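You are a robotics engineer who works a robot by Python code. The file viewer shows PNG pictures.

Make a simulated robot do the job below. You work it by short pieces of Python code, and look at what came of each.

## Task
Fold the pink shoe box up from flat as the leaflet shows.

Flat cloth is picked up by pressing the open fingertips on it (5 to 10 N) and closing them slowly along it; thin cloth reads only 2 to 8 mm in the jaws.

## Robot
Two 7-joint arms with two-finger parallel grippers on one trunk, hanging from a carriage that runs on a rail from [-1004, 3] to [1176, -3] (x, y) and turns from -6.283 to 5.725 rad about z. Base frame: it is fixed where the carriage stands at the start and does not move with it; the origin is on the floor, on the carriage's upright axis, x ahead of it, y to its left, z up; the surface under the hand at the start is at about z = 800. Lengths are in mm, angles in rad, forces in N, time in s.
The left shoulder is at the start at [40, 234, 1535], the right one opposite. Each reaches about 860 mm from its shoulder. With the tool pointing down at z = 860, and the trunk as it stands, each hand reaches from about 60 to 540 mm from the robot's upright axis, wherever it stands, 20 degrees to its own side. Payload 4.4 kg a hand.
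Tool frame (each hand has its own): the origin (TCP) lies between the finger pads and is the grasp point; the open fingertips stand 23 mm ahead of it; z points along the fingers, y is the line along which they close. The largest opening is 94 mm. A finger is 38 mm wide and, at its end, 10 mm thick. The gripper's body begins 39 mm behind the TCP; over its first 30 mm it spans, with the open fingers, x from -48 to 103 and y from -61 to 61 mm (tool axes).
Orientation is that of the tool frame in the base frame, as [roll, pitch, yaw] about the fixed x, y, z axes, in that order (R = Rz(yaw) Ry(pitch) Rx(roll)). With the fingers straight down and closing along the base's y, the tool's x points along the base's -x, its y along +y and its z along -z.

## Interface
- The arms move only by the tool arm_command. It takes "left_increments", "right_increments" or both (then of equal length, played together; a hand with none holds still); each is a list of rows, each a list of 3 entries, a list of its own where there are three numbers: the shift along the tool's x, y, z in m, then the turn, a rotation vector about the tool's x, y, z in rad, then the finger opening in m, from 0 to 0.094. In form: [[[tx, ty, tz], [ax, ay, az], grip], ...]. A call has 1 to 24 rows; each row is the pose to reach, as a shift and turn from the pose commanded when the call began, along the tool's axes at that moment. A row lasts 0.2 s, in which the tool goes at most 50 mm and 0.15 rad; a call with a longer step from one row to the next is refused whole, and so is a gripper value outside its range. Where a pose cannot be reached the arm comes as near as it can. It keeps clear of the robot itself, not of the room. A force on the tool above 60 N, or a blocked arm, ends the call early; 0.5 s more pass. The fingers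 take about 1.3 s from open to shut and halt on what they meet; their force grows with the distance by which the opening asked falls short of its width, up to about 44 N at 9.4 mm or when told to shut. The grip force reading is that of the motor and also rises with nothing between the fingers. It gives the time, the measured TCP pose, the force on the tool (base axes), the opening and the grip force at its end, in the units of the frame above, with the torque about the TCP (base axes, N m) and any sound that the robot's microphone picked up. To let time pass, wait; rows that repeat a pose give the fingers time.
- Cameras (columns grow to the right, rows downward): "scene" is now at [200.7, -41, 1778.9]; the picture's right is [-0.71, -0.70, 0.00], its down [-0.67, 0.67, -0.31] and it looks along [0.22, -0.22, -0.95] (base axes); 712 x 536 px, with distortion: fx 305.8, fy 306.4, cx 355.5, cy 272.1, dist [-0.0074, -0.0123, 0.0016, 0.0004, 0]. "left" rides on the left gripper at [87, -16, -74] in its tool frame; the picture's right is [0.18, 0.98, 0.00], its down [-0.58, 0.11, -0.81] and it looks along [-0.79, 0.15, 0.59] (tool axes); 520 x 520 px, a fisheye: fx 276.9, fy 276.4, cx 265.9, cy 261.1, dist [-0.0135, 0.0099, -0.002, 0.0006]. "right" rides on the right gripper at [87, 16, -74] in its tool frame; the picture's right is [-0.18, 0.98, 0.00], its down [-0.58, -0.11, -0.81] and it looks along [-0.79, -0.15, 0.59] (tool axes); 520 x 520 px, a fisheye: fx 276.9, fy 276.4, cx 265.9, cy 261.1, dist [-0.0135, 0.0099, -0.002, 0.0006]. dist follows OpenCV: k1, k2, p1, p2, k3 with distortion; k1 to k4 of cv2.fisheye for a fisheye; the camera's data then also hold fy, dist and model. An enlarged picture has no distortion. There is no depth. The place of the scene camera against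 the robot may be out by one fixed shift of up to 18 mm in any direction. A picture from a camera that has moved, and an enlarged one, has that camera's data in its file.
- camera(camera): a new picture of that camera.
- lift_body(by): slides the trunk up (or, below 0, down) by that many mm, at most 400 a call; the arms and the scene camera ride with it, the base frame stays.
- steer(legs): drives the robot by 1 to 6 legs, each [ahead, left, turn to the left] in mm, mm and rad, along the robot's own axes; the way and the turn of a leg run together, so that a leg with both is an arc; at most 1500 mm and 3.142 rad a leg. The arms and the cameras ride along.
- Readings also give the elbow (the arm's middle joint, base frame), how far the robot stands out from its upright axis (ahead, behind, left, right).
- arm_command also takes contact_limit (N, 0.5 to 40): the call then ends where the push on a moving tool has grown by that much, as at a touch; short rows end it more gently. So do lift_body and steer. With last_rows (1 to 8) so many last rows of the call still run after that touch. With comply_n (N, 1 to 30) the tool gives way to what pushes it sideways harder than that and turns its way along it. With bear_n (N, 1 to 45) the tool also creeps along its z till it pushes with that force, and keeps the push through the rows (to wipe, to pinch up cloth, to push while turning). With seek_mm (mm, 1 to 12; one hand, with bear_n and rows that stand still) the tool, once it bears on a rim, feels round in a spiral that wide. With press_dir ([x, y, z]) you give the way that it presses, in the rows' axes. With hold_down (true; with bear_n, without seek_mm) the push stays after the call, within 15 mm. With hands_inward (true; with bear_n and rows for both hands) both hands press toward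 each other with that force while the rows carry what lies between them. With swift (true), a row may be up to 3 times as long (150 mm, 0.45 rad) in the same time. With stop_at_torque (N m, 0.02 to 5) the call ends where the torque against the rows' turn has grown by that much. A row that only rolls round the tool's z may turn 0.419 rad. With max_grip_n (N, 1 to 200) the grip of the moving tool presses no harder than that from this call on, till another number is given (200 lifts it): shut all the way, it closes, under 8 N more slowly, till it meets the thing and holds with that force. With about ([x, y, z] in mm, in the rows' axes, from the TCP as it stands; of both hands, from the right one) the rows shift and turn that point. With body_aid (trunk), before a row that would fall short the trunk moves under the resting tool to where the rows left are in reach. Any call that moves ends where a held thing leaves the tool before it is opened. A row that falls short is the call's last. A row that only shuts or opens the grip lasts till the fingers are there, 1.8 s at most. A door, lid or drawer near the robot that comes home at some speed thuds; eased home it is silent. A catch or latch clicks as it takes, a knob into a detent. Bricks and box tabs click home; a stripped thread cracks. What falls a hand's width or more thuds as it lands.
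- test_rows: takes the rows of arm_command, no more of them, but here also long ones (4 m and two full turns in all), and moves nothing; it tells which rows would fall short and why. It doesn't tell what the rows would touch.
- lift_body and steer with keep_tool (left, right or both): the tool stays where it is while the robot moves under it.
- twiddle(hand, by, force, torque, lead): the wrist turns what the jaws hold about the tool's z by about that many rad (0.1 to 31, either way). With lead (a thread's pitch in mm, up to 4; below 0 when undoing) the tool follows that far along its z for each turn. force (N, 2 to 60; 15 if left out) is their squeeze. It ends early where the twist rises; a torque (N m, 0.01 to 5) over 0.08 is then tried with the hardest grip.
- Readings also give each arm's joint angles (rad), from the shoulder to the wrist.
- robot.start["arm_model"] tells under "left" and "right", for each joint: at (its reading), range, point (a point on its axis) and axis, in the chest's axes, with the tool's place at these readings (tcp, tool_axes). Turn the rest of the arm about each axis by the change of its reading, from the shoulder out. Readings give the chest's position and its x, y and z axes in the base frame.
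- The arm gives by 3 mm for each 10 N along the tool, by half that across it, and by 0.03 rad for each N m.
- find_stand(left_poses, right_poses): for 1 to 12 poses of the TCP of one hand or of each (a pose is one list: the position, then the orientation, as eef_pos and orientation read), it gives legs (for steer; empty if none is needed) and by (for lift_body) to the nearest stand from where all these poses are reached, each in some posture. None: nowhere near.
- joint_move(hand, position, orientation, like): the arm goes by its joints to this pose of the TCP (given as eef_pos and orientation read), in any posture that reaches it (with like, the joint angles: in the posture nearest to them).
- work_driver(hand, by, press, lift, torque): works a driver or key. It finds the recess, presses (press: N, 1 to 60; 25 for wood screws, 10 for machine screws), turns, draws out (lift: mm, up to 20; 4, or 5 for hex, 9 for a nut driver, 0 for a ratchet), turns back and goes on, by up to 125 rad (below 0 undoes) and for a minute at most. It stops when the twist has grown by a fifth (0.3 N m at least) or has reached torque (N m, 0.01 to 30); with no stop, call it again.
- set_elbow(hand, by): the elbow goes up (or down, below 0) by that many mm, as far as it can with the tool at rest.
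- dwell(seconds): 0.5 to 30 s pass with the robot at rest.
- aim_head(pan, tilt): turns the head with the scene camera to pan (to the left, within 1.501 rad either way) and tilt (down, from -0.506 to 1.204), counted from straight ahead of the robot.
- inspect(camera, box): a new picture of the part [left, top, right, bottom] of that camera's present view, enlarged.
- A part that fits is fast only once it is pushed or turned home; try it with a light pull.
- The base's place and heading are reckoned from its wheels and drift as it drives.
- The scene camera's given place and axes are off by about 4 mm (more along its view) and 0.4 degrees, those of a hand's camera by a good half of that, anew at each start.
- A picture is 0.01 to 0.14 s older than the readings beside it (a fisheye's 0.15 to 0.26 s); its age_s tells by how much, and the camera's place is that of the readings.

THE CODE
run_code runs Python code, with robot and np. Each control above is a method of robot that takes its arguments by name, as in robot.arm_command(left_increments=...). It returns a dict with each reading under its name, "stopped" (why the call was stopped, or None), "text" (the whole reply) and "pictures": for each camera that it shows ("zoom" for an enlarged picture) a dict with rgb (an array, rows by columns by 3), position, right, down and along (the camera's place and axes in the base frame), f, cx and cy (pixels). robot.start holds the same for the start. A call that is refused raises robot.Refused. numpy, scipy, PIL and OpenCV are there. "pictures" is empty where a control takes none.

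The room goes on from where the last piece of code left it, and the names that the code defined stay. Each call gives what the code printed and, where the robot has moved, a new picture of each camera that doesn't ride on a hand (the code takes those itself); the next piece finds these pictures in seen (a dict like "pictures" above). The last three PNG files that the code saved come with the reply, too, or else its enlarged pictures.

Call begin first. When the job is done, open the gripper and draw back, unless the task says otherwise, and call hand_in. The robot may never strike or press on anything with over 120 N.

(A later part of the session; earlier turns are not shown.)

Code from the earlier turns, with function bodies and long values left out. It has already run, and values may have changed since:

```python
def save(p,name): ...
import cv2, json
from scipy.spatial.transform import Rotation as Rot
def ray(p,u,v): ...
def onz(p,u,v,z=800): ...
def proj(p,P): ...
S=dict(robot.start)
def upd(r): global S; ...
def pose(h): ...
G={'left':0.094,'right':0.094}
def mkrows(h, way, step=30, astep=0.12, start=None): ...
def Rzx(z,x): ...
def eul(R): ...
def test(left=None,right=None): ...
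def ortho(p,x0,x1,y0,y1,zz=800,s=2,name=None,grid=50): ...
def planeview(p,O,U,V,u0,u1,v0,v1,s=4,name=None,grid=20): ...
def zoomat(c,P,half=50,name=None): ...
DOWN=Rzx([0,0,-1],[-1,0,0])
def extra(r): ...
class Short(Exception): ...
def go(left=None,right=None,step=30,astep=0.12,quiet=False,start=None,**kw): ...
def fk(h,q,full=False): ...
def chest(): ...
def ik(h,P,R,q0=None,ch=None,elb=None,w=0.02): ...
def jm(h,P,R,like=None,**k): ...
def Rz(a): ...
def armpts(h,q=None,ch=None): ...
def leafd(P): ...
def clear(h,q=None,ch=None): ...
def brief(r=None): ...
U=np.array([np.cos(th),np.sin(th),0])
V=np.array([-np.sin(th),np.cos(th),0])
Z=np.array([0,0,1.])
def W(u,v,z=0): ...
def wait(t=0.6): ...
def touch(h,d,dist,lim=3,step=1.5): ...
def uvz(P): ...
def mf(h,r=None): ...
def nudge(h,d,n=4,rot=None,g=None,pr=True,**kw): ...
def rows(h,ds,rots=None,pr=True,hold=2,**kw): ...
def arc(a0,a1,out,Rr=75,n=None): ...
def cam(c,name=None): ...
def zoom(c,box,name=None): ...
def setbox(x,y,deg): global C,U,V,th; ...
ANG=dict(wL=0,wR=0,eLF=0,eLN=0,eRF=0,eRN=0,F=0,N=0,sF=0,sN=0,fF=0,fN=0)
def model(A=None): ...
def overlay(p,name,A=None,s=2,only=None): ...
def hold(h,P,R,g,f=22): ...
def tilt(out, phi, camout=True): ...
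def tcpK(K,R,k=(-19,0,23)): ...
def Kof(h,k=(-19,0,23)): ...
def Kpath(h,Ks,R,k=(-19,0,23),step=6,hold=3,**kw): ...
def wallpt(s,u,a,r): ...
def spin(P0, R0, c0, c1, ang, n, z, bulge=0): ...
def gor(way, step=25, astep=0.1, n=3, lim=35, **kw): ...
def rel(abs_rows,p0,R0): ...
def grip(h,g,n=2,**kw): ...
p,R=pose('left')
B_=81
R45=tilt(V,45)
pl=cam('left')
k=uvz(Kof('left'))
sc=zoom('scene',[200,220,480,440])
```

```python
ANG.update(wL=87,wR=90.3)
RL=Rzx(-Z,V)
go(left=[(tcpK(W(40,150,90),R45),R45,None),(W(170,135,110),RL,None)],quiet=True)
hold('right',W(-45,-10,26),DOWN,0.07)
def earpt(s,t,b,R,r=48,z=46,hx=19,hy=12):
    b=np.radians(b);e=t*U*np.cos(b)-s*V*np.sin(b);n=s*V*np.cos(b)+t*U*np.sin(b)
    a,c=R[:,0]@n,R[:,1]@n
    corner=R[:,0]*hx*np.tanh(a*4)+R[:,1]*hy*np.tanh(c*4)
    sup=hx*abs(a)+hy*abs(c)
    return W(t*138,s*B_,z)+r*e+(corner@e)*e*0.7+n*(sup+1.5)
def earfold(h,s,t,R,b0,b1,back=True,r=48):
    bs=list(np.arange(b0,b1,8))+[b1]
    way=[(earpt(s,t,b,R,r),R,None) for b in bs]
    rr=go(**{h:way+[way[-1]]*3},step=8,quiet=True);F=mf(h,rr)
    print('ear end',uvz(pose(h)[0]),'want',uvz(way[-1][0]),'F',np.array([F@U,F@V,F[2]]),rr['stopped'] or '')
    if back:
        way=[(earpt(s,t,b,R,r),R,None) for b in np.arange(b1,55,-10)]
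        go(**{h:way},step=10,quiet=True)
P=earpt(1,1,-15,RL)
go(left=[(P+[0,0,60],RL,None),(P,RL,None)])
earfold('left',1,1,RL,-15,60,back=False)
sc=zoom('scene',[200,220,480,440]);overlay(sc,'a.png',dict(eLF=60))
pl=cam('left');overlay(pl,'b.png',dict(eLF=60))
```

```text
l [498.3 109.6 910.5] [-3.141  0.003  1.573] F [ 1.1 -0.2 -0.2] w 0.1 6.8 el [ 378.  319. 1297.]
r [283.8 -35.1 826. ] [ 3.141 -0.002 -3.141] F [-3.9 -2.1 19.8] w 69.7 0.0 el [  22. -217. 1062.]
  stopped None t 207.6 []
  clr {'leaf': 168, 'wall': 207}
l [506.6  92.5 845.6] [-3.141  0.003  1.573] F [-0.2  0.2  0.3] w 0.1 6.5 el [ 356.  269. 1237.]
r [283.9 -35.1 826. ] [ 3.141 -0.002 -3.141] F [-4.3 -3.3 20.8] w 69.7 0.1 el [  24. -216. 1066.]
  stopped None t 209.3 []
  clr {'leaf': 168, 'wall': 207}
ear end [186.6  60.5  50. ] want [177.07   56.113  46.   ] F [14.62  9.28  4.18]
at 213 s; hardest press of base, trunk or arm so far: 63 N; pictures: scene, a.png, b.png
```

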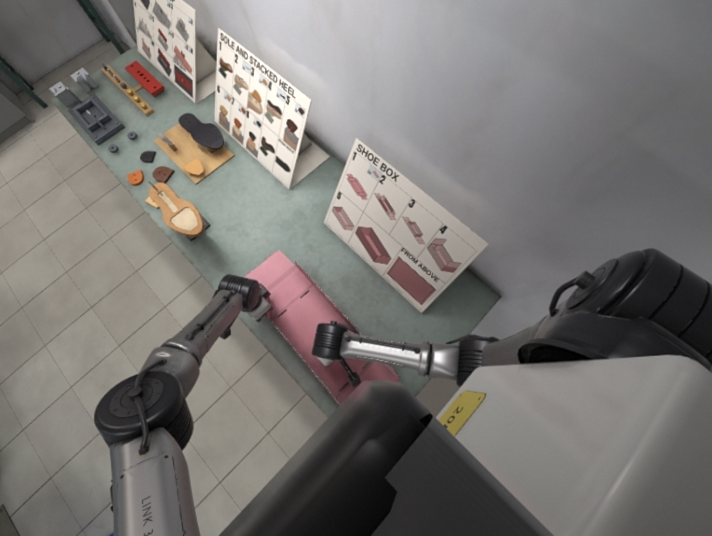

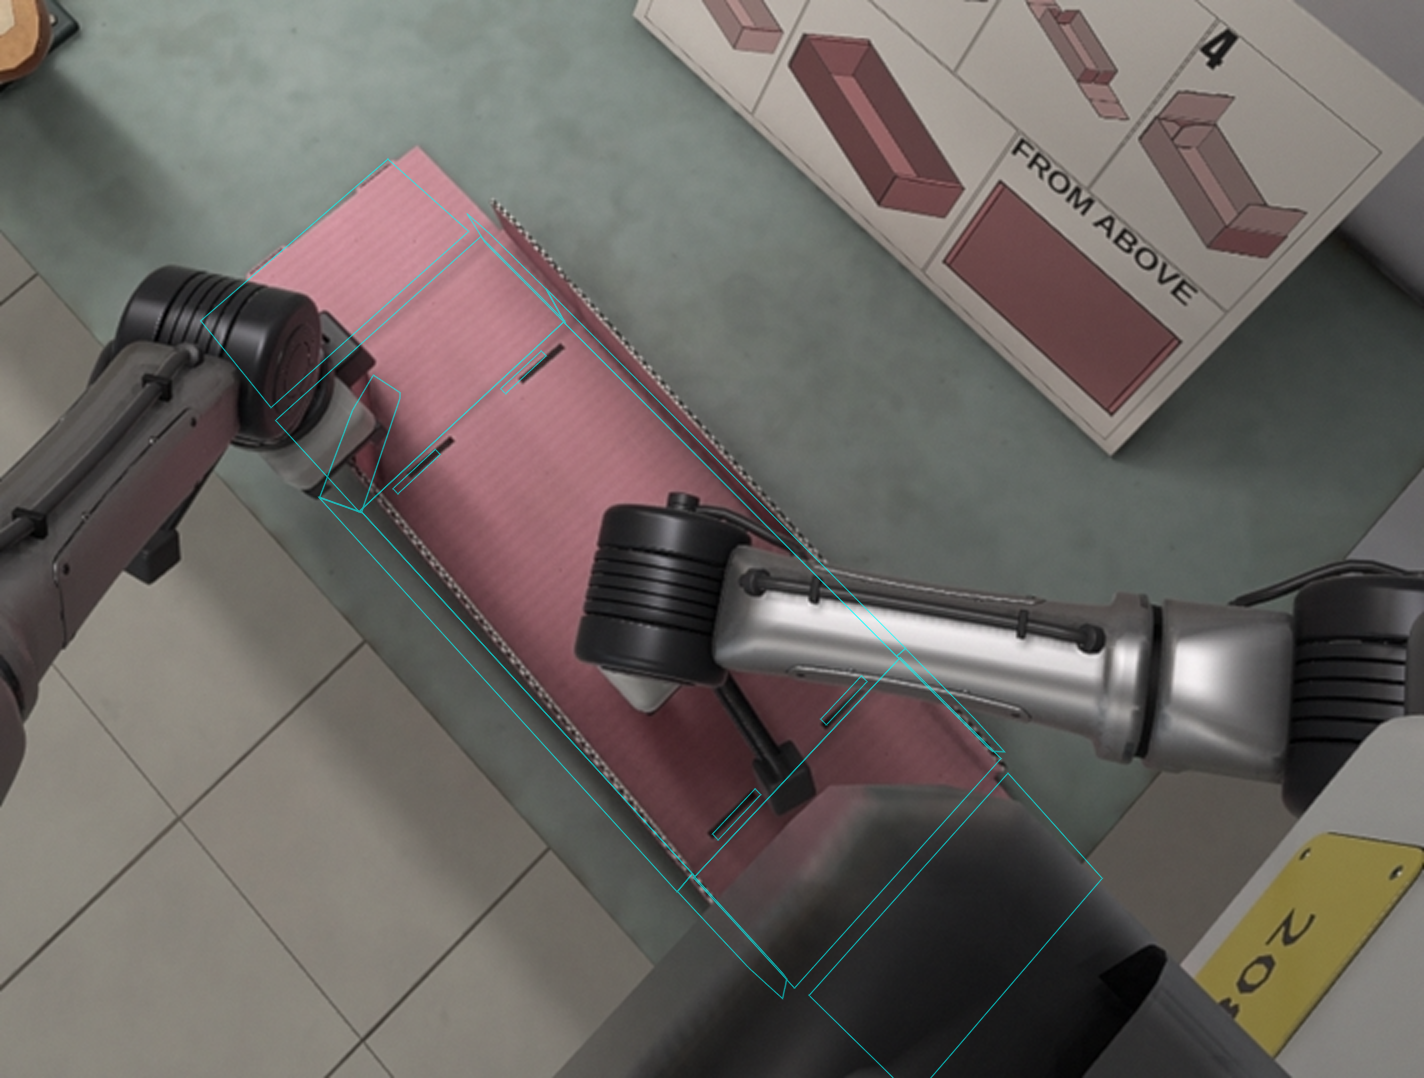

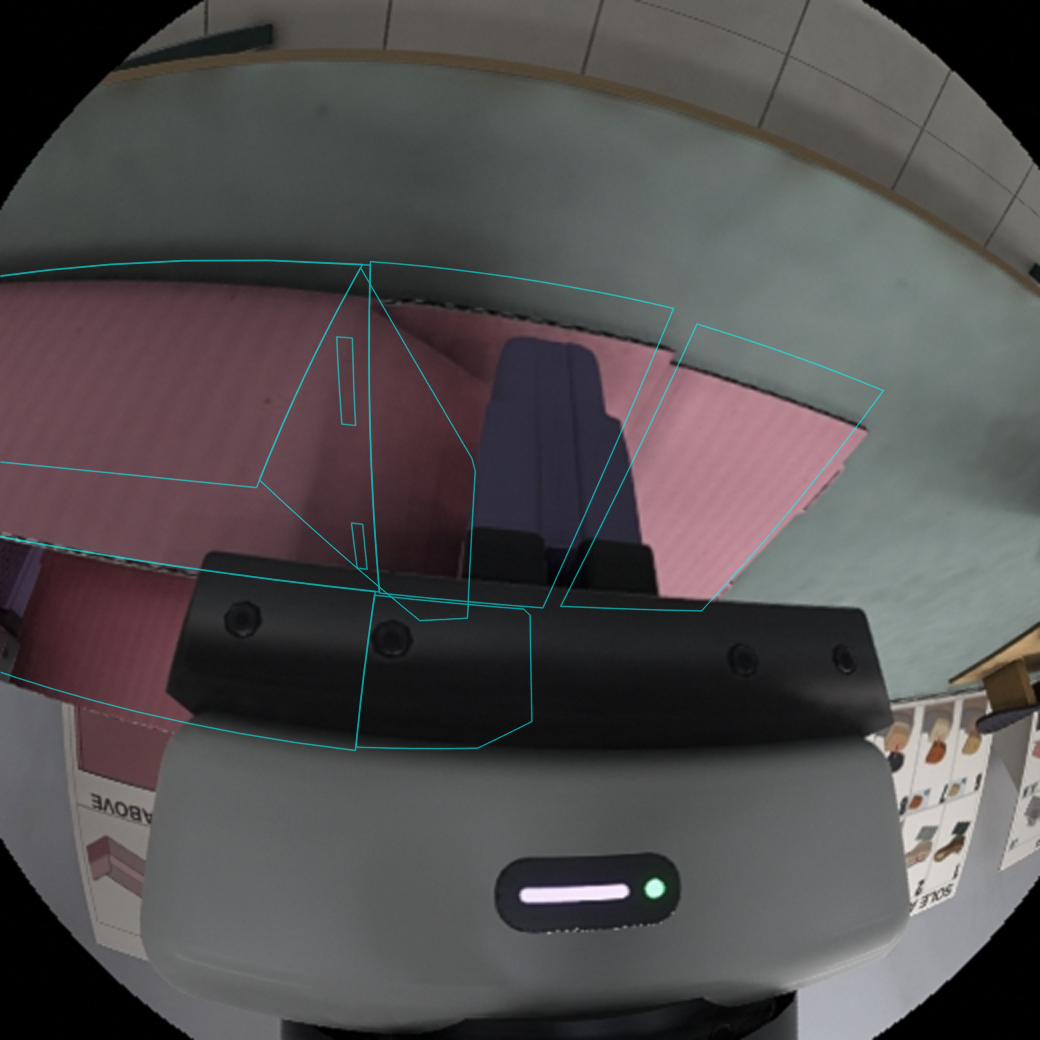

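```python
zoom('left',[140,110,320,290],'a.png')
zoom('right',[260,150,500,390],'b.png')
print(S['left_ft_torque'])
for b in (52,44,36,28,15):
    rr=go(left=[(earpt(1,1,b,RL),RL,None)]*4,step=8,quiet=True);print(b,uvz(pose('left')[0]),mf('left'),S['left_ft_torque'])
sc=zoom('scene',[200,220,480,440]);overlay(sc,'c.png',dict(eLF=30))
```

```text
[-0.07, 0.04, 0.15]
52 [184.6  61.9  49.2] [18.68  8.55  8.4 ] [-0.2, 0.07, 0.27]
44 [181.5  66.6  42.4] [10.57  8.07  6.92] [-0.17, 0.16, 0.1]
36 [183.9  67.4  43.9] [0.58 1.86 1.1 ] [-0.02, 0.0, -0.01]
28 [189.   78.6  44.1] [ 0.26  0.58 -0.05] [-0.01, 0.02, -0.02]
15 [194.3  90.4  46.8] [-0.38  0.21 -0.19] [0.02, -0.02, 0.03]
at 218 s; hardest press of base, trunk or arm so far: 63 N; pictures: scene, a.png, b.png, c.png
```

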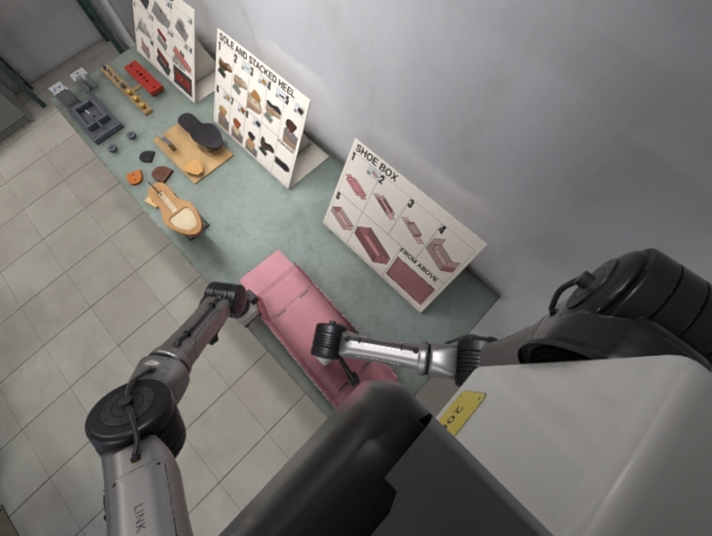

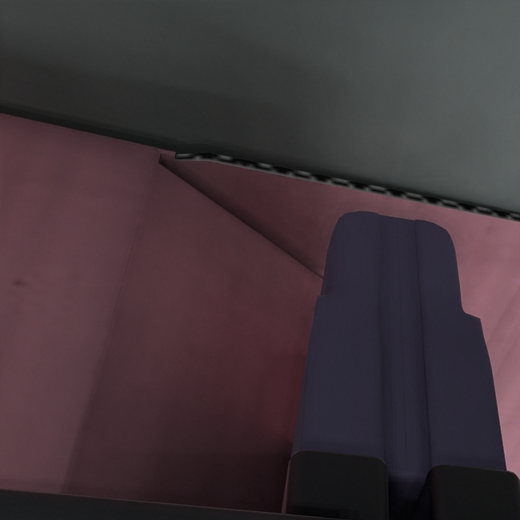

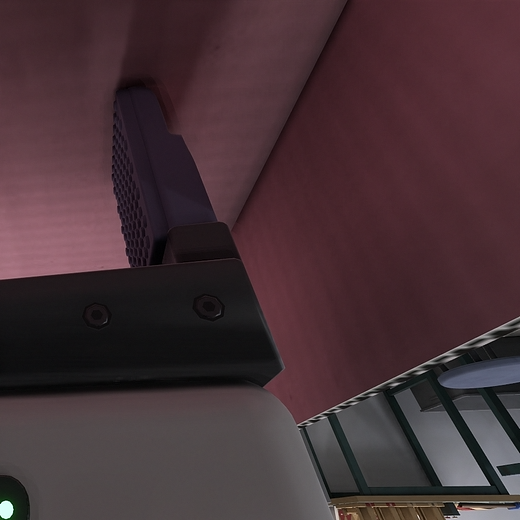

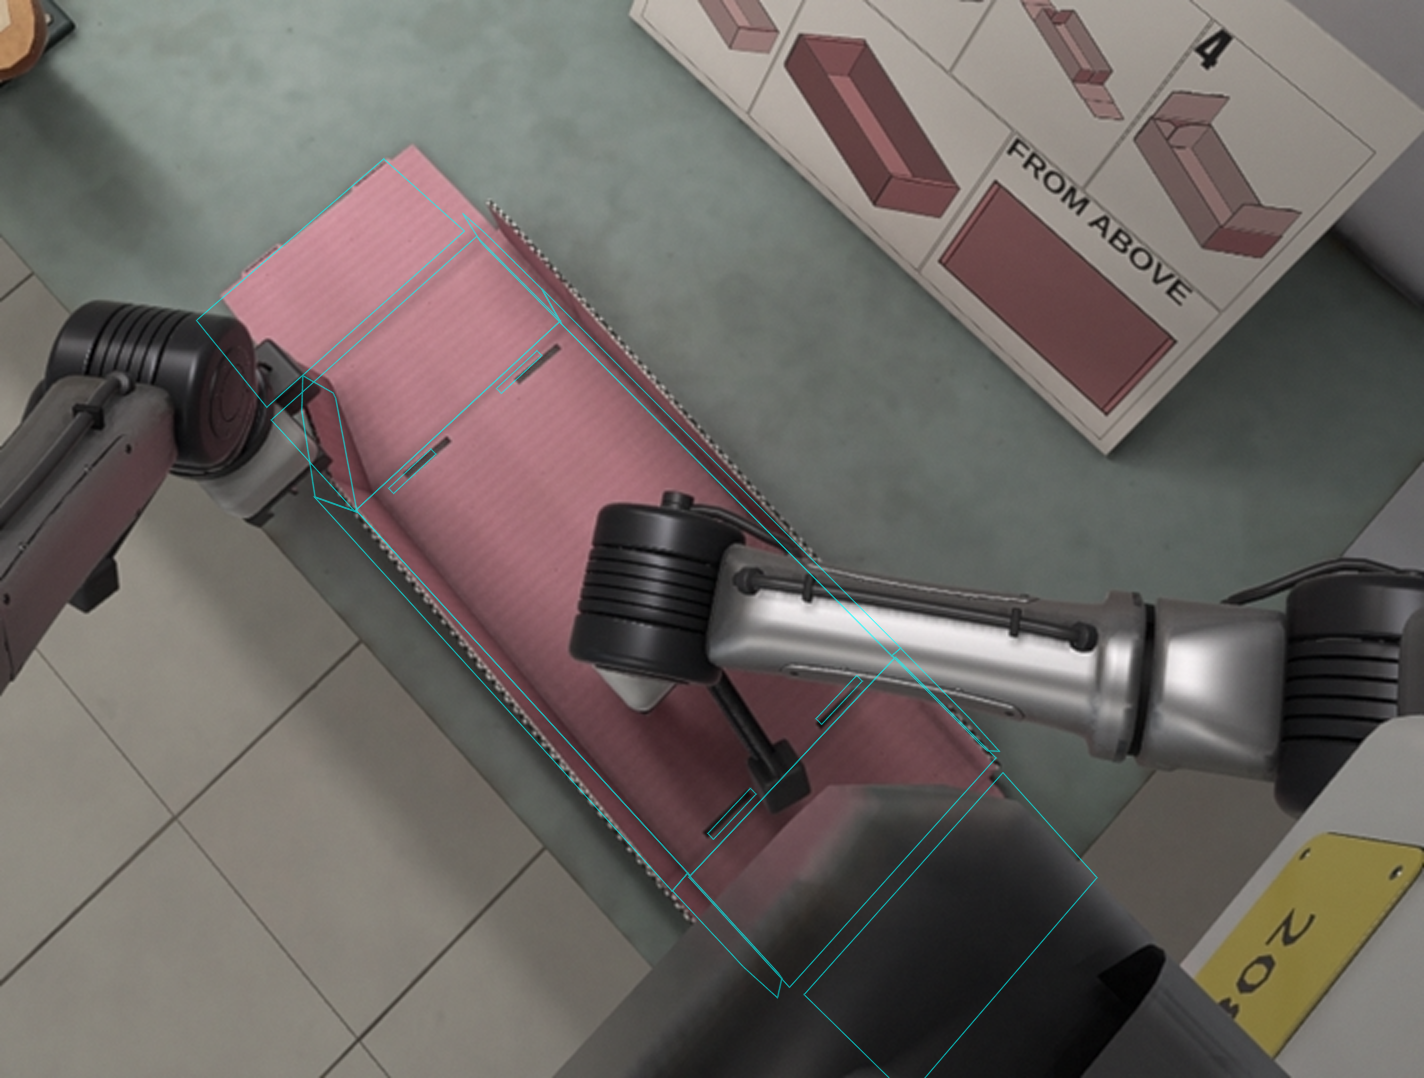

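```python
go(left=[(W(195,125,46),RL,None),(W(195,135,125),RL,None),(W(150,200,130),RL,None)],quiet=True)
# --- commanded-pose tracking
CMD={'left':None,'right':None}
def cpose(h): return CMD[h] if CMD[h] is not None else pose(h)
def go(left=None,right=None,step=30,astep=0.12,quiet=False,**kw):
    A={};st={}
    for h,w in(('left',left),('right',right)):
        if w is not None:
            if isinstance(w,tuple): w=[w]
            st[h]=cpose(h);A[h]=mkrows(h,w,step,astep,start=st[h])
    n=max(len(a) for a in A.values())
    for h in A: A[h]+= [A[h][-1]]*(n-len(A[h]))
    i=0
    while i<n:
        args={h+'_increments':rel(A[h][i:i+24],*st[h]) for h in A}
        for h in A: CMD[h]=None
        r=upd(robot.arm_command(**args,**kw))
        for h in A:
            st[h]=A[h][min(i+23,n-1)][:2];G[h]=A[h][min(i+23,n-1)][2]
        if 'out of reach' in r['text']:
            brief(r); raise Short()
        if r['stopped']: CMD['left']=CMD['right']=None;break
        if 'bear_n' not in kw and 'comply_n' not in kw:
            for h in A:
                CMD[h]=st[h]
                if np.linalg.norm(mf(h,r))<1.2:  # free: blend in the reading
                    p,R=pose(h);CMD[h]=(st[h][0]+0.3*(p-st[h][0]),st[h][1]@Rot.from_rotvec(0.3*Rot.from_matrix(st[h][1].T@R).as_rotvec()).as_matrix())
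        i+=24
    if not quiet: brief(r)
    return r
def nudge(h,d,n=3,**kw):
    p,R=cpose(h);r=go(**{h:[(p+np.array(d,float),R,None)]*n},quiet=True,**kw);F=mf(h,r)
    print(h[0],'uvz',uvz(r[h+'_eef_pos']),'Fuvz',np.array([F@U,F@V,F[2]]),r['stopped'] or '',extra(r) or '');return r
def gor(way,step=25,astep=0.1,n=3,lim=35,**kw):
    if isinstance(way,tuple): way=[way]
    A=mkrows('right',way,step,astep,start=cpose('right'))
    for i in range(0,len(A),n):
        r=go(right=A[i:i+n],step=45,astep=0.145,quiet=True,**kw)
        if r['stopped']: brief(r);raise Short()
        c=clear('right')
        if c['wall']<lim+25:
            upd(robot.set_elbow(hand='right',by=-25));CMD['right']=None;c=clear('right');print('elbow lowered',c)
        if min(c['wall'],c['leaf']+10)<lim: brief();raise Short()
    brief(r);return r
_hold=hold
def hold(h,P,R,g,f=22):
    _hold(h,P,R,g,f);CMD[h]=None
def fitbox(name=None,box=[200,220,480,440]):
    sc=zoom('scene',box);pts=[];ref=[]
    for t in(1,-1):
        for s in(1,-1):
            im=planeview(sc,W(t*134.3,s*42.3,3),U,V,-22,22,-38,38,s=3,grid=0).astype(float)
            red=im[...,0]-im[...,1]
            m=(red<0.45*np.median(red)).astype(np.uint8)
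            n,lab,stt,cen=cv2.connectedComponentsWithStats(m)
            for i in range(1,n):
                w,h,a=stt[i,2]/3,stt[i,3]/3,stt[i,4]/9
                if 29<h<37 and w<10 and 60<a<220:
                    pts.append(W(t*134.3-22+cen[i,0]/3,s*42.3+38-cen[i,1]/3)[:2]);ref.append([t*134.3,s*42.3])
    pts=np.array(pts);ref=np.array(ref)
    if len(pts)>=2:
        a=pts-pts.mean(0);b=ref-ref.mean(0);ang=np.arctan2((b[:,0]*a[:,1]-b[:,1]*a[:,0]).sum(),(a*b).sum())
        Q=Rz(ang)[:2,:2];c=pts.mean(0)-Q@ref.mean(0)
        print('fit',len(pts),c,np.degrees(ang).round(2),'res',np.abs(ref@Q.T+c-pts).max().round(1));setbox(c[0],c[1],np.degrees(ang))
    else: print('no fit',len(pts))
    if name: overlay(sc,name)
    return sc
def hboxes(h,g):
    g=g*500;B=[]
    for s in(1,-1):
        for (x,y0,y1,z0,z1) in((19,0,10.5,0,23),(19.3,0,12.5,-30,0),(20.5,1,14,-40,-30),(16,0,12,-52,-40)):
            ya,yb=sorted((s*(g+y0),s*(g+y1)));B.append((-x,x,ya,yb,z0,z1))
    cy=16 if h=='right' else -16
    B+=[(-27,27,-48,48,-96,-39),(-48,-27,-17,17,-84,-47),(-35,35,-35,35,-125,-92),(-50,50,-52,52,-212,-120),(76,110,cy-16,cy+16,-96,-64),(30,80,min(0,cy)-5,max(0,cy)+5,-108,-80)]
    return np.array(B,float)
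BN=['tip','fing','knuck','carr']*2+['body','xbox','ring','wrist','cam','brack']
def sdist(h,p,R,g,pts):
    L=(pts-p)@R;B=hboxes(h,g);c=(B[:,0::2]+B[:,1::2])/2;e=(B[:,1::2]-B[:,0::2])/2
    q=np.abs(L[:,None]-c[None])-e[None]
    return np.linalg.norm(np.maximum(q,0),axis=2)+np.minimum(q.max(2),0)
def samp(poly,d=3):
    poly=np.array(poly);out=[]
    for i in range(1,len(poly)-1):
        a,b,c=poly[0],poly[i],poly[i+1];n=int(max(np.linalg.norm(b-a),np.linalg.norm(c-a))/d)+2
        s,t=np.meshgrid(np.linspace(0,1,n),np.linspace(0,1,n));m=s+t<=1+1e-9
        out.append(a+s[m][:,None]*(b-a)+t[m][:,None]*(c-a))
    return np.concatenate(out)
def hpts(h,p,R,g,d=None,idx=None):
    out=[]
    for i,b in enumerate(hboxes(h,g)):
        if idx is not None and i not in idx: continue
        ax=[np.linspace(b[2*k],b[2*k+1],2 if d is None else int((b[2*k+1]-b[2*k])/d)+2) for k in range(3)]
        out.append(np.stack(np.meshgrid(*ax),-1).reshape(-1,3))
    return p+np.concatenate(out)@R.T
def coll(h,p,R,g,A=None,lim=6,other=None):
    res={}
    for k,poly in model(A).items():
        if k.startswith('slot') or k=='base': continue
        d=sdist(h,p,R,g,samp(poly,4)).min(0)-1.5
        for i in np.argsort(d)[:2]:
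            if d[i]<lim: res[k+':'+BN[i]]=round(float(d[i]),1)
    P=hpts(h,p,R,g,8);on=(P[:,0]>38)&(P[:,1]<106)
    if on.any() and P[on,2].min()<803+lim: res['table']=round(float(P[on,2].min()-800),1)
    if leafd(P).min()<25: res['leaf']=round(float(leafd(P).min()))
    if other is not None:
        d=sdist(h,p,R,g,hpts(*other,d=15)).min()
        if d<30: res['hand']=round(float(d))
    return res
ANG.update(eLF=22)
sc=fitbox('a.png')
planeview(sc,W(0,0,77),U,V,-240,320,-120,120,s=2.5,name='b.png');
```

```text
fit 3 [327.478 -30.419] -2.76 res 0.4
at 220 s; hardest press of base, trunk or arm so far: 63 N; pictures: scene, a.png, b.png
```

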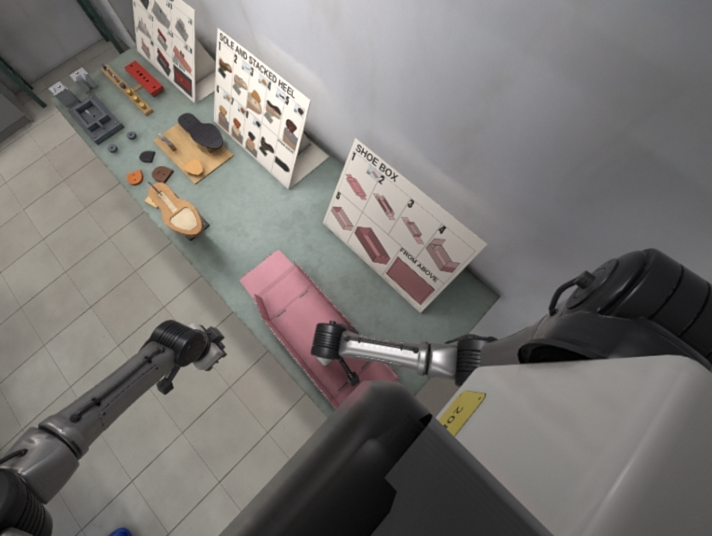

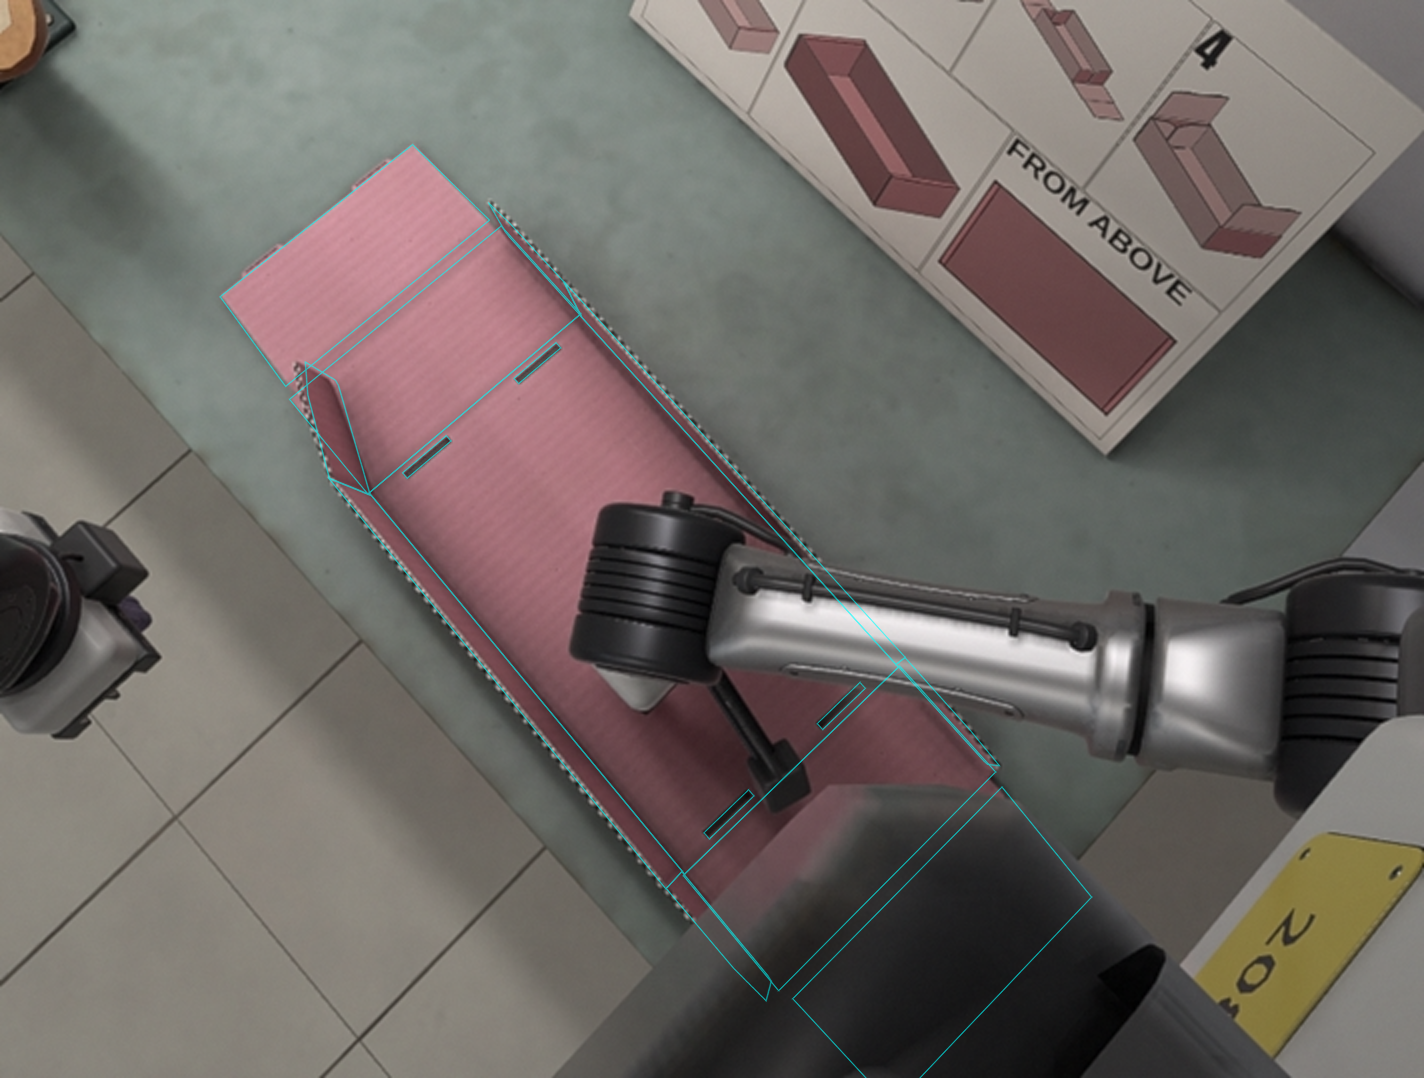

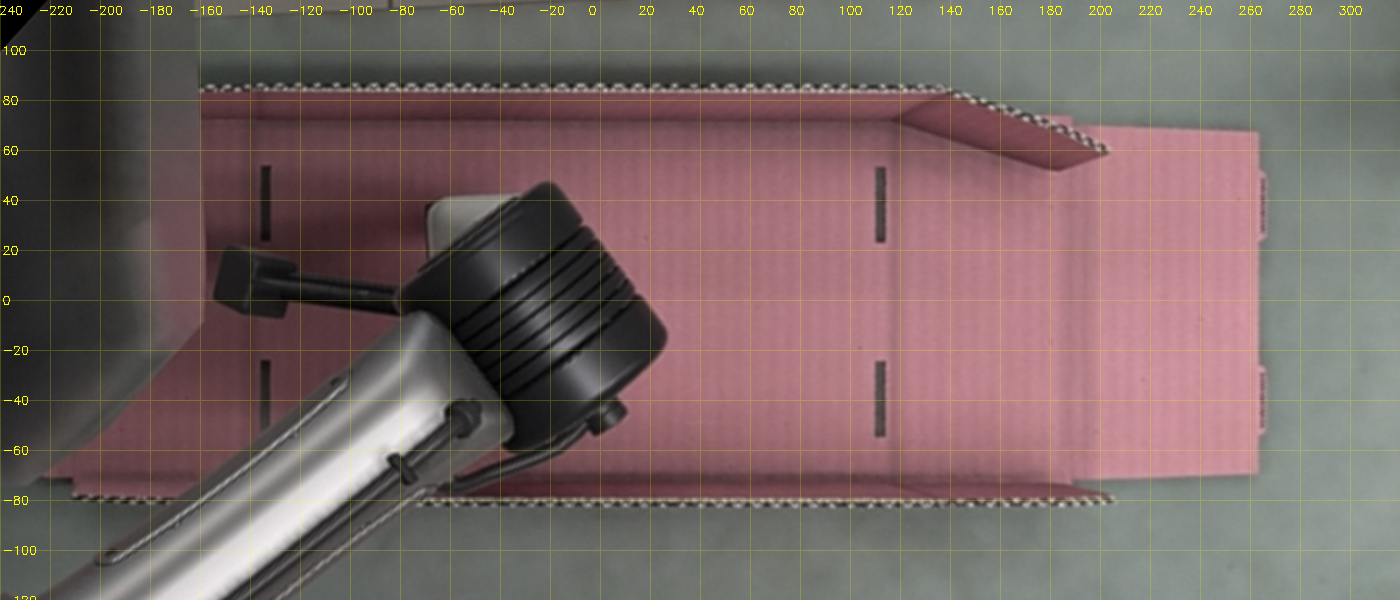

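```python
def en(s,t,b):
    b=np.radians(b);return t*U*np.cos(b)-s*V*np.sin(b), s*V*np.cos(b)+t*U*np.sin(b)
def earpose(h,s,t,b,R,r=52,zlow=None):
    e,n=en(s,t,b)
    if zlow is None: zlow=np.interp(b,[55,90],[7,24])
    P=hpts(h,np.zeros(3),R,0,None,idx=[0,1,4,5])
    dz=zlow-P[:,2].min()
    K=R@np.array([0,0,23.])
    dn=1.5-(P@n).min()
    tipP=hpts(h,np.zeros(3),R,0,None,idx=[0,4]);w=np.exp(-(tipP@n-(tipP@n).min())/4);kc=(w@tipP)/w.sum()
    return W(t*139,s*(B_+0.5),dz)+n*dn+e*(r-kc@e)
def earkey(s,t): return 'e'+('L' if s>0 else 'R')+('F' if t>0 else 'N')
def earplan(h,s,t,R,b0,b1,r=55):
    bs=list(np.arange(b0,b1,8))+[b1];o='right' if h=='left' else 'left'
    way=[(earpose(h,s,t,b,R,r),R,None) for b in bs]
    for b,w in list(zip(bs,way))[::2]+[(b1,way[-1])]:
        print(b,uvz(w[0]).round(),coll(h,w[0],R,0,{earkey(s,t):max(b,ANG[earkey(s,t)])},other=(o,*pose(o),G[o])))
    print(test(**{h:[(way[0][0]+[0,0,80],R,None)]+way}))
    return bs,way
RE=tilt(en(1,1,45)[1],20)
bs,way=earplan('left',1,1,RE,0,122)
```

```text
0 [206. 109.  35.] {'table': 7.0}
16 [206.  92.  35.] {'eLF:tip': 5.5, 'table': 7.0}
32 [203.  75.  35.] {'eLF:tip': 1.9, 'F:tip': 4.0, 'table': 7.0}
48 [196.  60.  35.] {'eLF:tip': 0.1, 'F:tip': 4.0, 'table': 7.0}
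64 [188.  49.  39.] {'eLF:tip': 2.7}
80 [175.  41.  47.] {'eLF:tip': -0.3, 'eLF:fing': 4.2}
96 [160.  37.  52.] {'eLF:tip': 0.2, 'eLF:fing': 3.2}
112 [144.  38.  52.] {'wL:body': 4.1, 'eLF:tip': 0.7, 'eLF:fing': 1.8}
122 [133.  39.  52.] {'wL:body': 1.6, 'eLF:tip': 0.7, 'eLF:fing': 1.0}
122 [133.  39.  52.] {'wL:body': 1.6, 'eLF:tip': 0.7, 'eLF:fing': 1.0}
left hand would fall short: row 2, 3, 4, 5, 6, 7, 8, 9, 10 (row 2: the arm is stretched; short by 17.0 mm and 0.0 rad; another posture of the arm reaches the last pose; with body_aid the robot looks for a place from which the rows are in reach)
at 220 s; hardest press of base, trunk or arm so far: 63 N; pictures: scene
```

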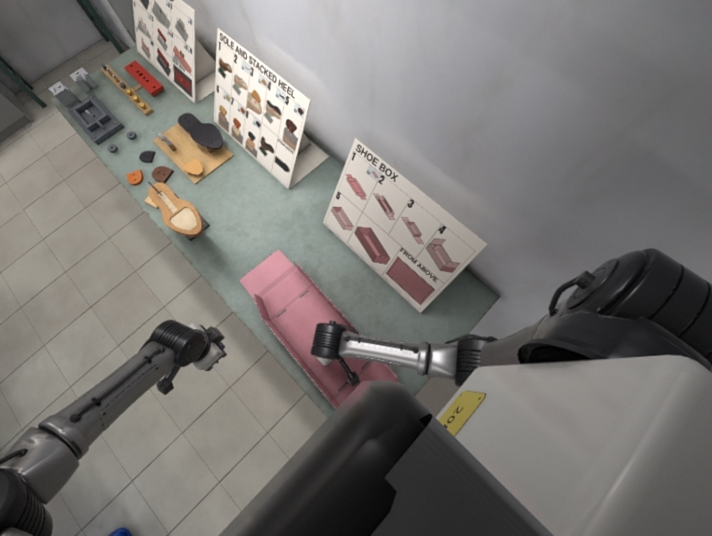

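```python
r=upd(robot.lift_body(by=-45,keep_tool='both'));CMD['left']=CMD['right']=None;brief(r)
def earpose(h,s,t,b,R,r=52,zlow=None):
    e,n=en(s,t,b)
    if zlow is None: zlow=np.interp(b,[55,100],[8,32])
    P=hpts(h,np.zeros(3),R,0,None,idx=[0,1,4,5])
    dz=zlow-P[:,2].min()
    dn=1.5-(P@n).min()
    tipP=hpts(h,np.zeros(3),R,0,None,idx=[0,4]);w=np.exp(-(tipP@n-(tipP@n).min())/4);kc=(w@tipP)/w.sum()
    return W(t*139,s*(B_+0.5),dz)+n*dn+e*(r-kc@e)
bs,way=earplan('left',1,1,RE,0,122)
```

```text
l [478.6 174.8 931.2] [-3.139  0.003  1.57 ] F [0.4 0.  0.2] w 0.1 6.2 el [ 367.  401. 1304.]
r [284.8 -35.  826.1] [3.141 0.001 3.136] F [-4.  -3.3 21.6] w 69.7 0.1 el [  15. -219. 1021.]
  stopped None t 221.7 []
  clr {'leaf': 155, 'wall': 208}
0 [206. 109.  36.] {'table': 8.0}
16 [206.  92.  36.] {'eLF:tip': 5.5, 'table': 8.0}
32 [203.  75.  36.] {'eLF:tip': 1.9, 'F:tip': 5.0, 'table': 8.0}
48 [196.  60.  36.] {'eLF:tip': 0.0, 'F:tip': 5.0, 'table': 8.0}
64 [188.  49.  41.] {'eLF:tip': 2.8}
80 [175.  41.  49.] {'eLF:tip': -0.3, 'eLF:fing': 4.4}
96 [160.  37.  58.] {'eLF:tip': -0.2, 'eLF:fing': 3.1}
112 [144.  38.  60.] {'eLF:tip': 0.4, 'eLF:fing': 2.0}
122 [133.  39.  60.] {'eLF:tip': 0.7, 'eLF:fing': 1.2}
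122 [133.  39.  60.] {'eLF:tip': 0.7, 'eLF:fing': 1.2}
every row is in reach
at 222 s; hardest press of base, trunk or arm so far: 63 N; pictures: scene
```

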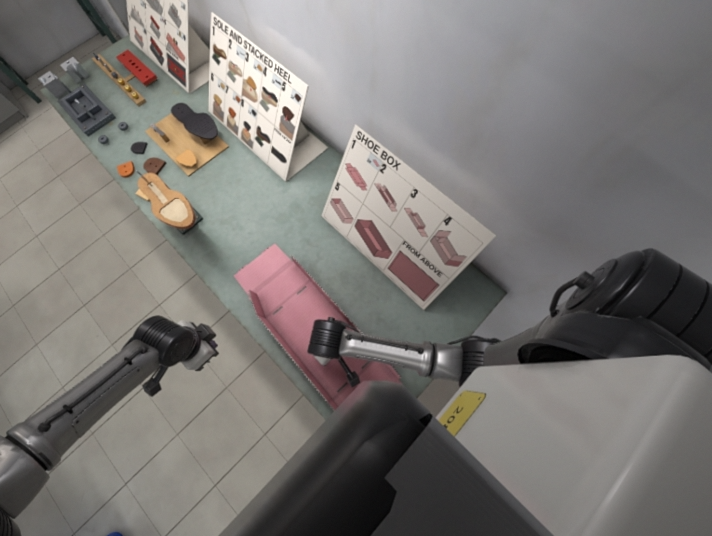

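```python
def stepwise(h,way,labels=None,fmax=5,step=10,n=2):
    for i,w in enumerate(way):
        r=go(**{h:[w]*n},step=step,quiet=True);F=mf(h,r)
        print(labels[i] if labels is not None else i,'err',uvz(pose(h)[0])-uvz(w[0]),'F',np.array([F@U,F@V,F[2]]).round(1),r['stopped'] or '',extra(r) or '')
        if np.linalg.norm(F)>fmax or r['stopped']: return False
    return True
go(left=[(way[0][0]+[0,20,85],RE,None),(way[0][0]+[0,0,5],RE,None)],step=20)
ok=stepwise('left',way,bs)
sc=zoom('scene',[200,200,480,440]);overlay(sc,'a.png',dict(eLF=122))
```

```text
l [539.3  68.4 840.1] [3.14  0.348 0.742] F [ 1.  -0.2 -0.7] w 0.1 6.1 el [ 354.  243. 1186.]
r [284.9 -34.9 826.1] [3.141 0.001 3.136] F [-4.  -3.4 22.6] w 69.8 0.1 el [  14. -216. 1018.]
  stopped None t 224.6 []
  clr {'leaf': 153, 'wall': 207}
0 err [ 0.544 -0.635 -1.511] F [-0.4  0.6  1.2]  
8 err [ 1.869 -0.088 -1.611] F [0.4 0.1 0.2]  
16 err [ 0.75   0.256 -1.811] F [0.5 0.1 0.7]  
24 err [-0.439  1.255 -0.711] F [-0.8  0.6  0.1]  
32 err [-0.33   1.188  0.289] F [ 0.7 -0.8  0.1]  
40 err [ 0.273 -0.865 -0.211] F [0.9 0.4 0. ]  
48 err [-0.88   0.577 -0.711] F [2.  1.1 0. ]  
56 err [ 0.791 -0.107 -0.245] F [-0.4 -0.   0.2]  
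64 err [ 0.215 -0.777 -0.511] F [ 0.2  1.1 -0.2]  
72 err [1.1   1.23  0.122] F [ 0.3  0.7 -0.7]  
80 err [-0.59   0.499 -0.045] F [ 0.5  1.  -0.6]  
88 err [ 0.178 -0.115  0.089] F [ 0.8 -0.3 -0.4]  
96 err [-0.101  0.932 -0.778] F [ 0.8  0.6 -0.9]  
104 err [-0.535  0.49  -0.811] F [ 0.3 -0.9 -0.8]  
112 err [-0.655  1.493 -0.111] F [ 1.6  2.3 -0.6]  
120 err [-1.316 -0.326 -0.111] F [ 0.  -0.9 -0.2]  
122 err [0.435 0.26  1.289] F [ 0.4 -0.8  0.4]
at 235 s; hardest press of base, trunk or arm so far: 63 N; pictures: scene, a.png
```

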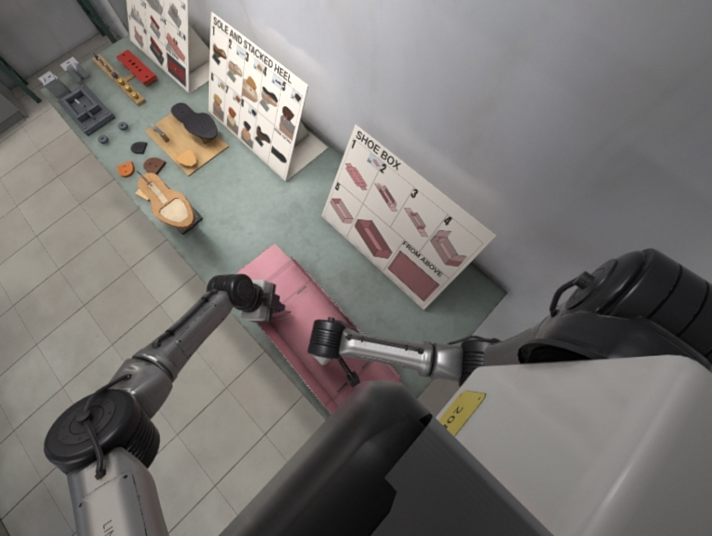

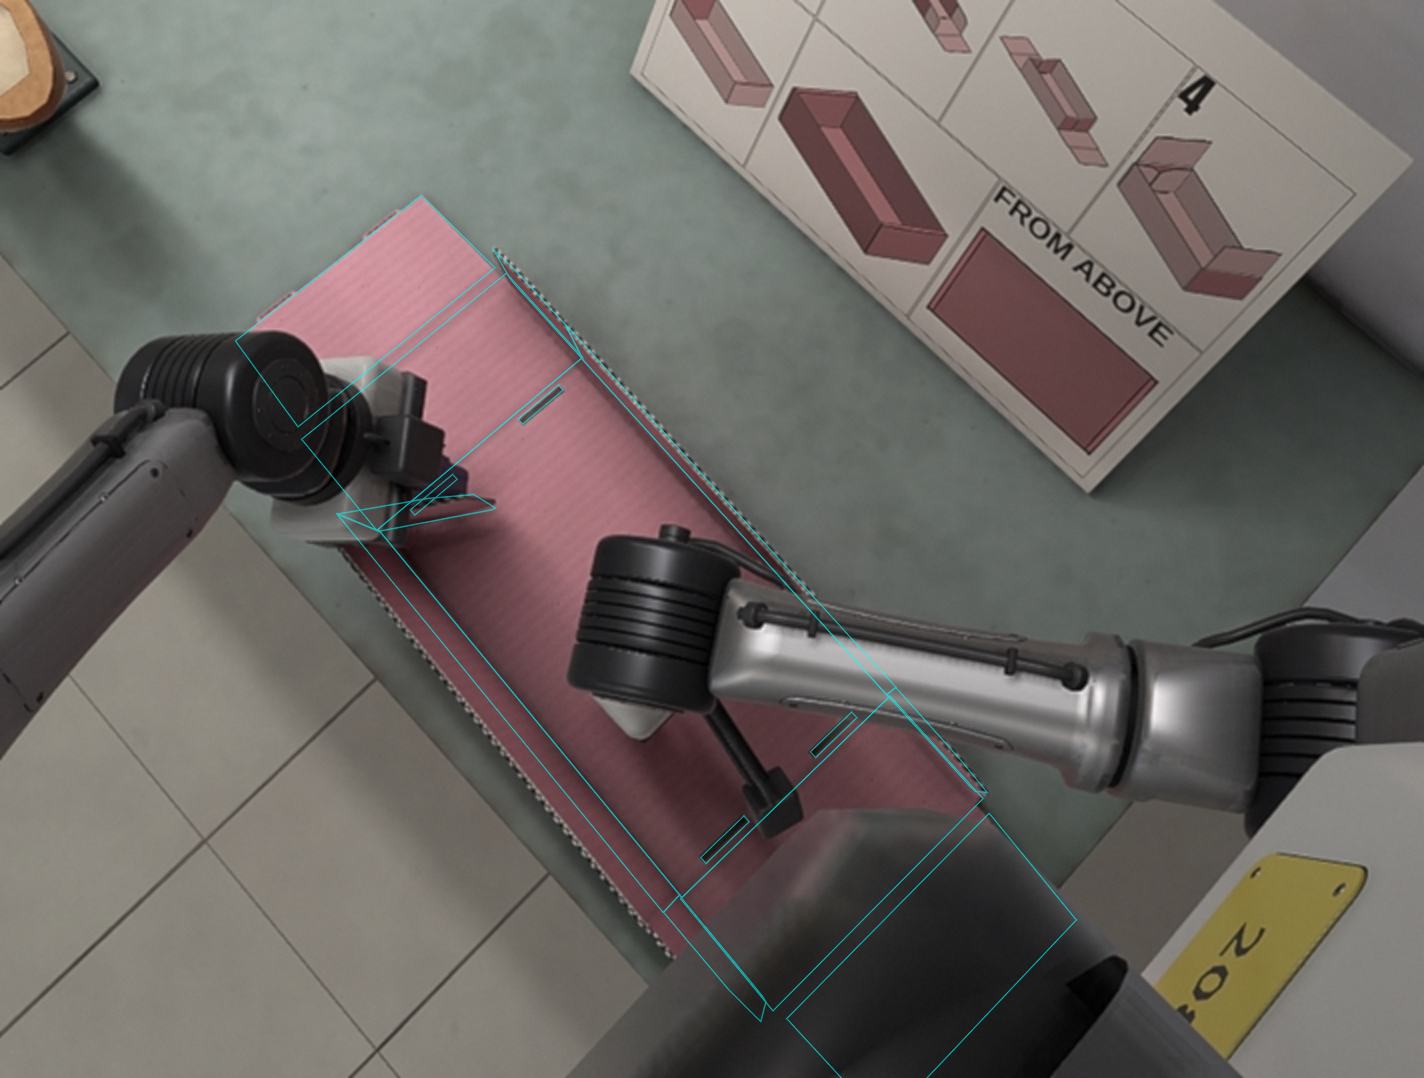

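```python
def earback(h,s,t,R,b1,b0=55,r=55):
    way=[(earpose(h,s,t,b,R,r,zlow=32),R,None) for b in np.arange(b1,b0,-10)]
    way.append((way[-1][0]+[0,0,65],R,None))
    go(**{h:way},step=12,quiet=True)
earback('left',1,1,RE,122)
go(left=(W(150,200,130),RE,None),quiet=True)
def topview(name='b.png',z=77):
    sc=fitbox(box=[190,200,490,450]);planeview(sc,W(0,0,z),U,V,-240,320,-120,120,s=2.5,name=name);return sc
sc=topview()
```

```text
fit 3 [327.513 -29.994] -2.76 res 0.7
at 240 s; hardest press of base, trunk or arm so far: 63 N; pictures: scene, b.png
```

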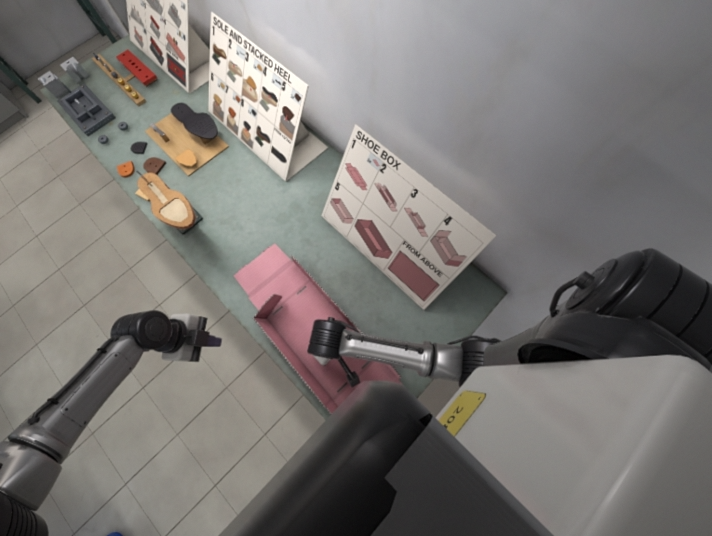

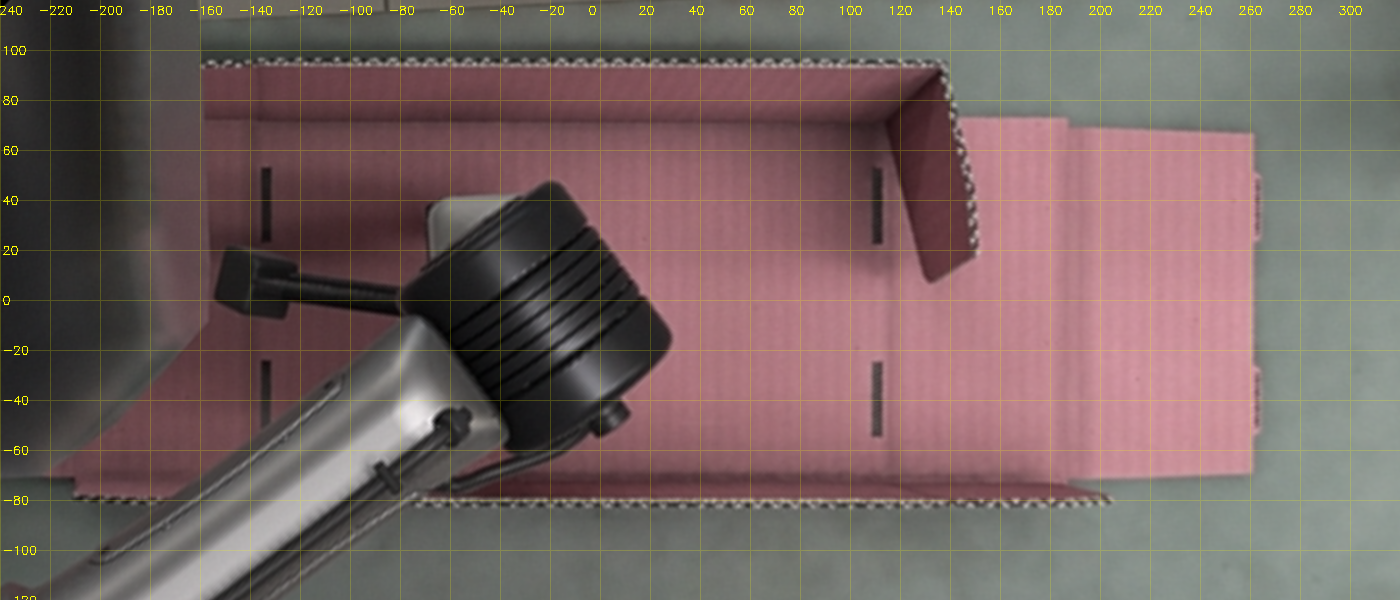

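```python
ANG.update(eLF=77,wL=80)
RE2=tilt(en(1,1,75)[1],15)
def ear2(h,s,t,R,b0,b1,r=55,z0=32,z1=26,run=True):
    bs=list(np.arange(b0,b1,9))+[b1];o='right' if h=='left' else 'left'
    way=[(earpose(h,s,t,b,R,r,zlow=np.interp(b,[b0,b1],[z0,z1])),R,None) for b in bs]
    for b,w in list(zip(bs,way))[::3]+[(b1,way[-1])]:
        print(b,uvz(w[0]).round(),coll(h,w[0],R,0,{earkey(s,t):max(b,ANG[earkey(s,t)]),'wL':88,'wR':88},other=(o,*pose(o),G[o])))
    print(test(**{h:[(way[0][0]+[0,0,70],R,None)]+way}))
    return bs,way
bs,way=ear2('left',1,1,RE2,55,134)
go(left=[(way[0][0]+[0,0,70],RE2,None),(way[0][0],RE2,None)],step=20,quiet=True)
stepwise('left',way,bs)
go(left=way[::-1]+[(way[0][0]+[0,0,70],RE2,None),(W(150,200,130),RE2,None)],step=15,quiet=True)
sc=topview()
```

```text
55 [196.  49.  59.] {}
82 [173.  32.  57.] {'eLF:tip': 0.7}
109 [150.  28.  55.] {'eLF:tip': 0.1, 'eLF:fing': 3.7}
134 [127.  36.  53.] {'eLF:tip': 0.3, 'eLF:fing': 2.0}
134 [127.  36.  53.] {'eLF:tip': 0.3, 'eLF:fing': 2.0}
every row is in reach
55 err [ 0.054 -0.008  0.566] F [-0.3  0.2  0.7]  
64 err [ 0.645 -0.294 -1.55 ] F [ 0.1 -0.3 -0.6]  
73 err [ 1.659 -2.034 -0.267] F [-0.5 -0.1 -0.5]  
82 err [0.25  1.35  0.317] F [ 0.2  0.8 -0.1]  
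91 err [0.017 0.52  0.1  ] F [-0.4 -0.  -0.2]  
100 err [ 1.373 -1.456 -0.016] F [ 0.3 -0.1 -0.6]  
109 err [-0.248 -0.798 -0.833] F [-0.2 -0.4  0.2]  
118 err [ 1.324 -0.491  0.851] F [ 1.  -0.6  0.4]  
127 err [-1.563  0.456  1.634] F [ 0.3 -0.4  0.5]  
134 err [-1.08  -0.192  0.366] F [0.8 1.3 0.6]  
fit 3 [327.508 -29.708] -2.73 res 0.7
at 255 s; hardest press of base, trunk or arm so far: 63 N; pictures: scene, b.png
```

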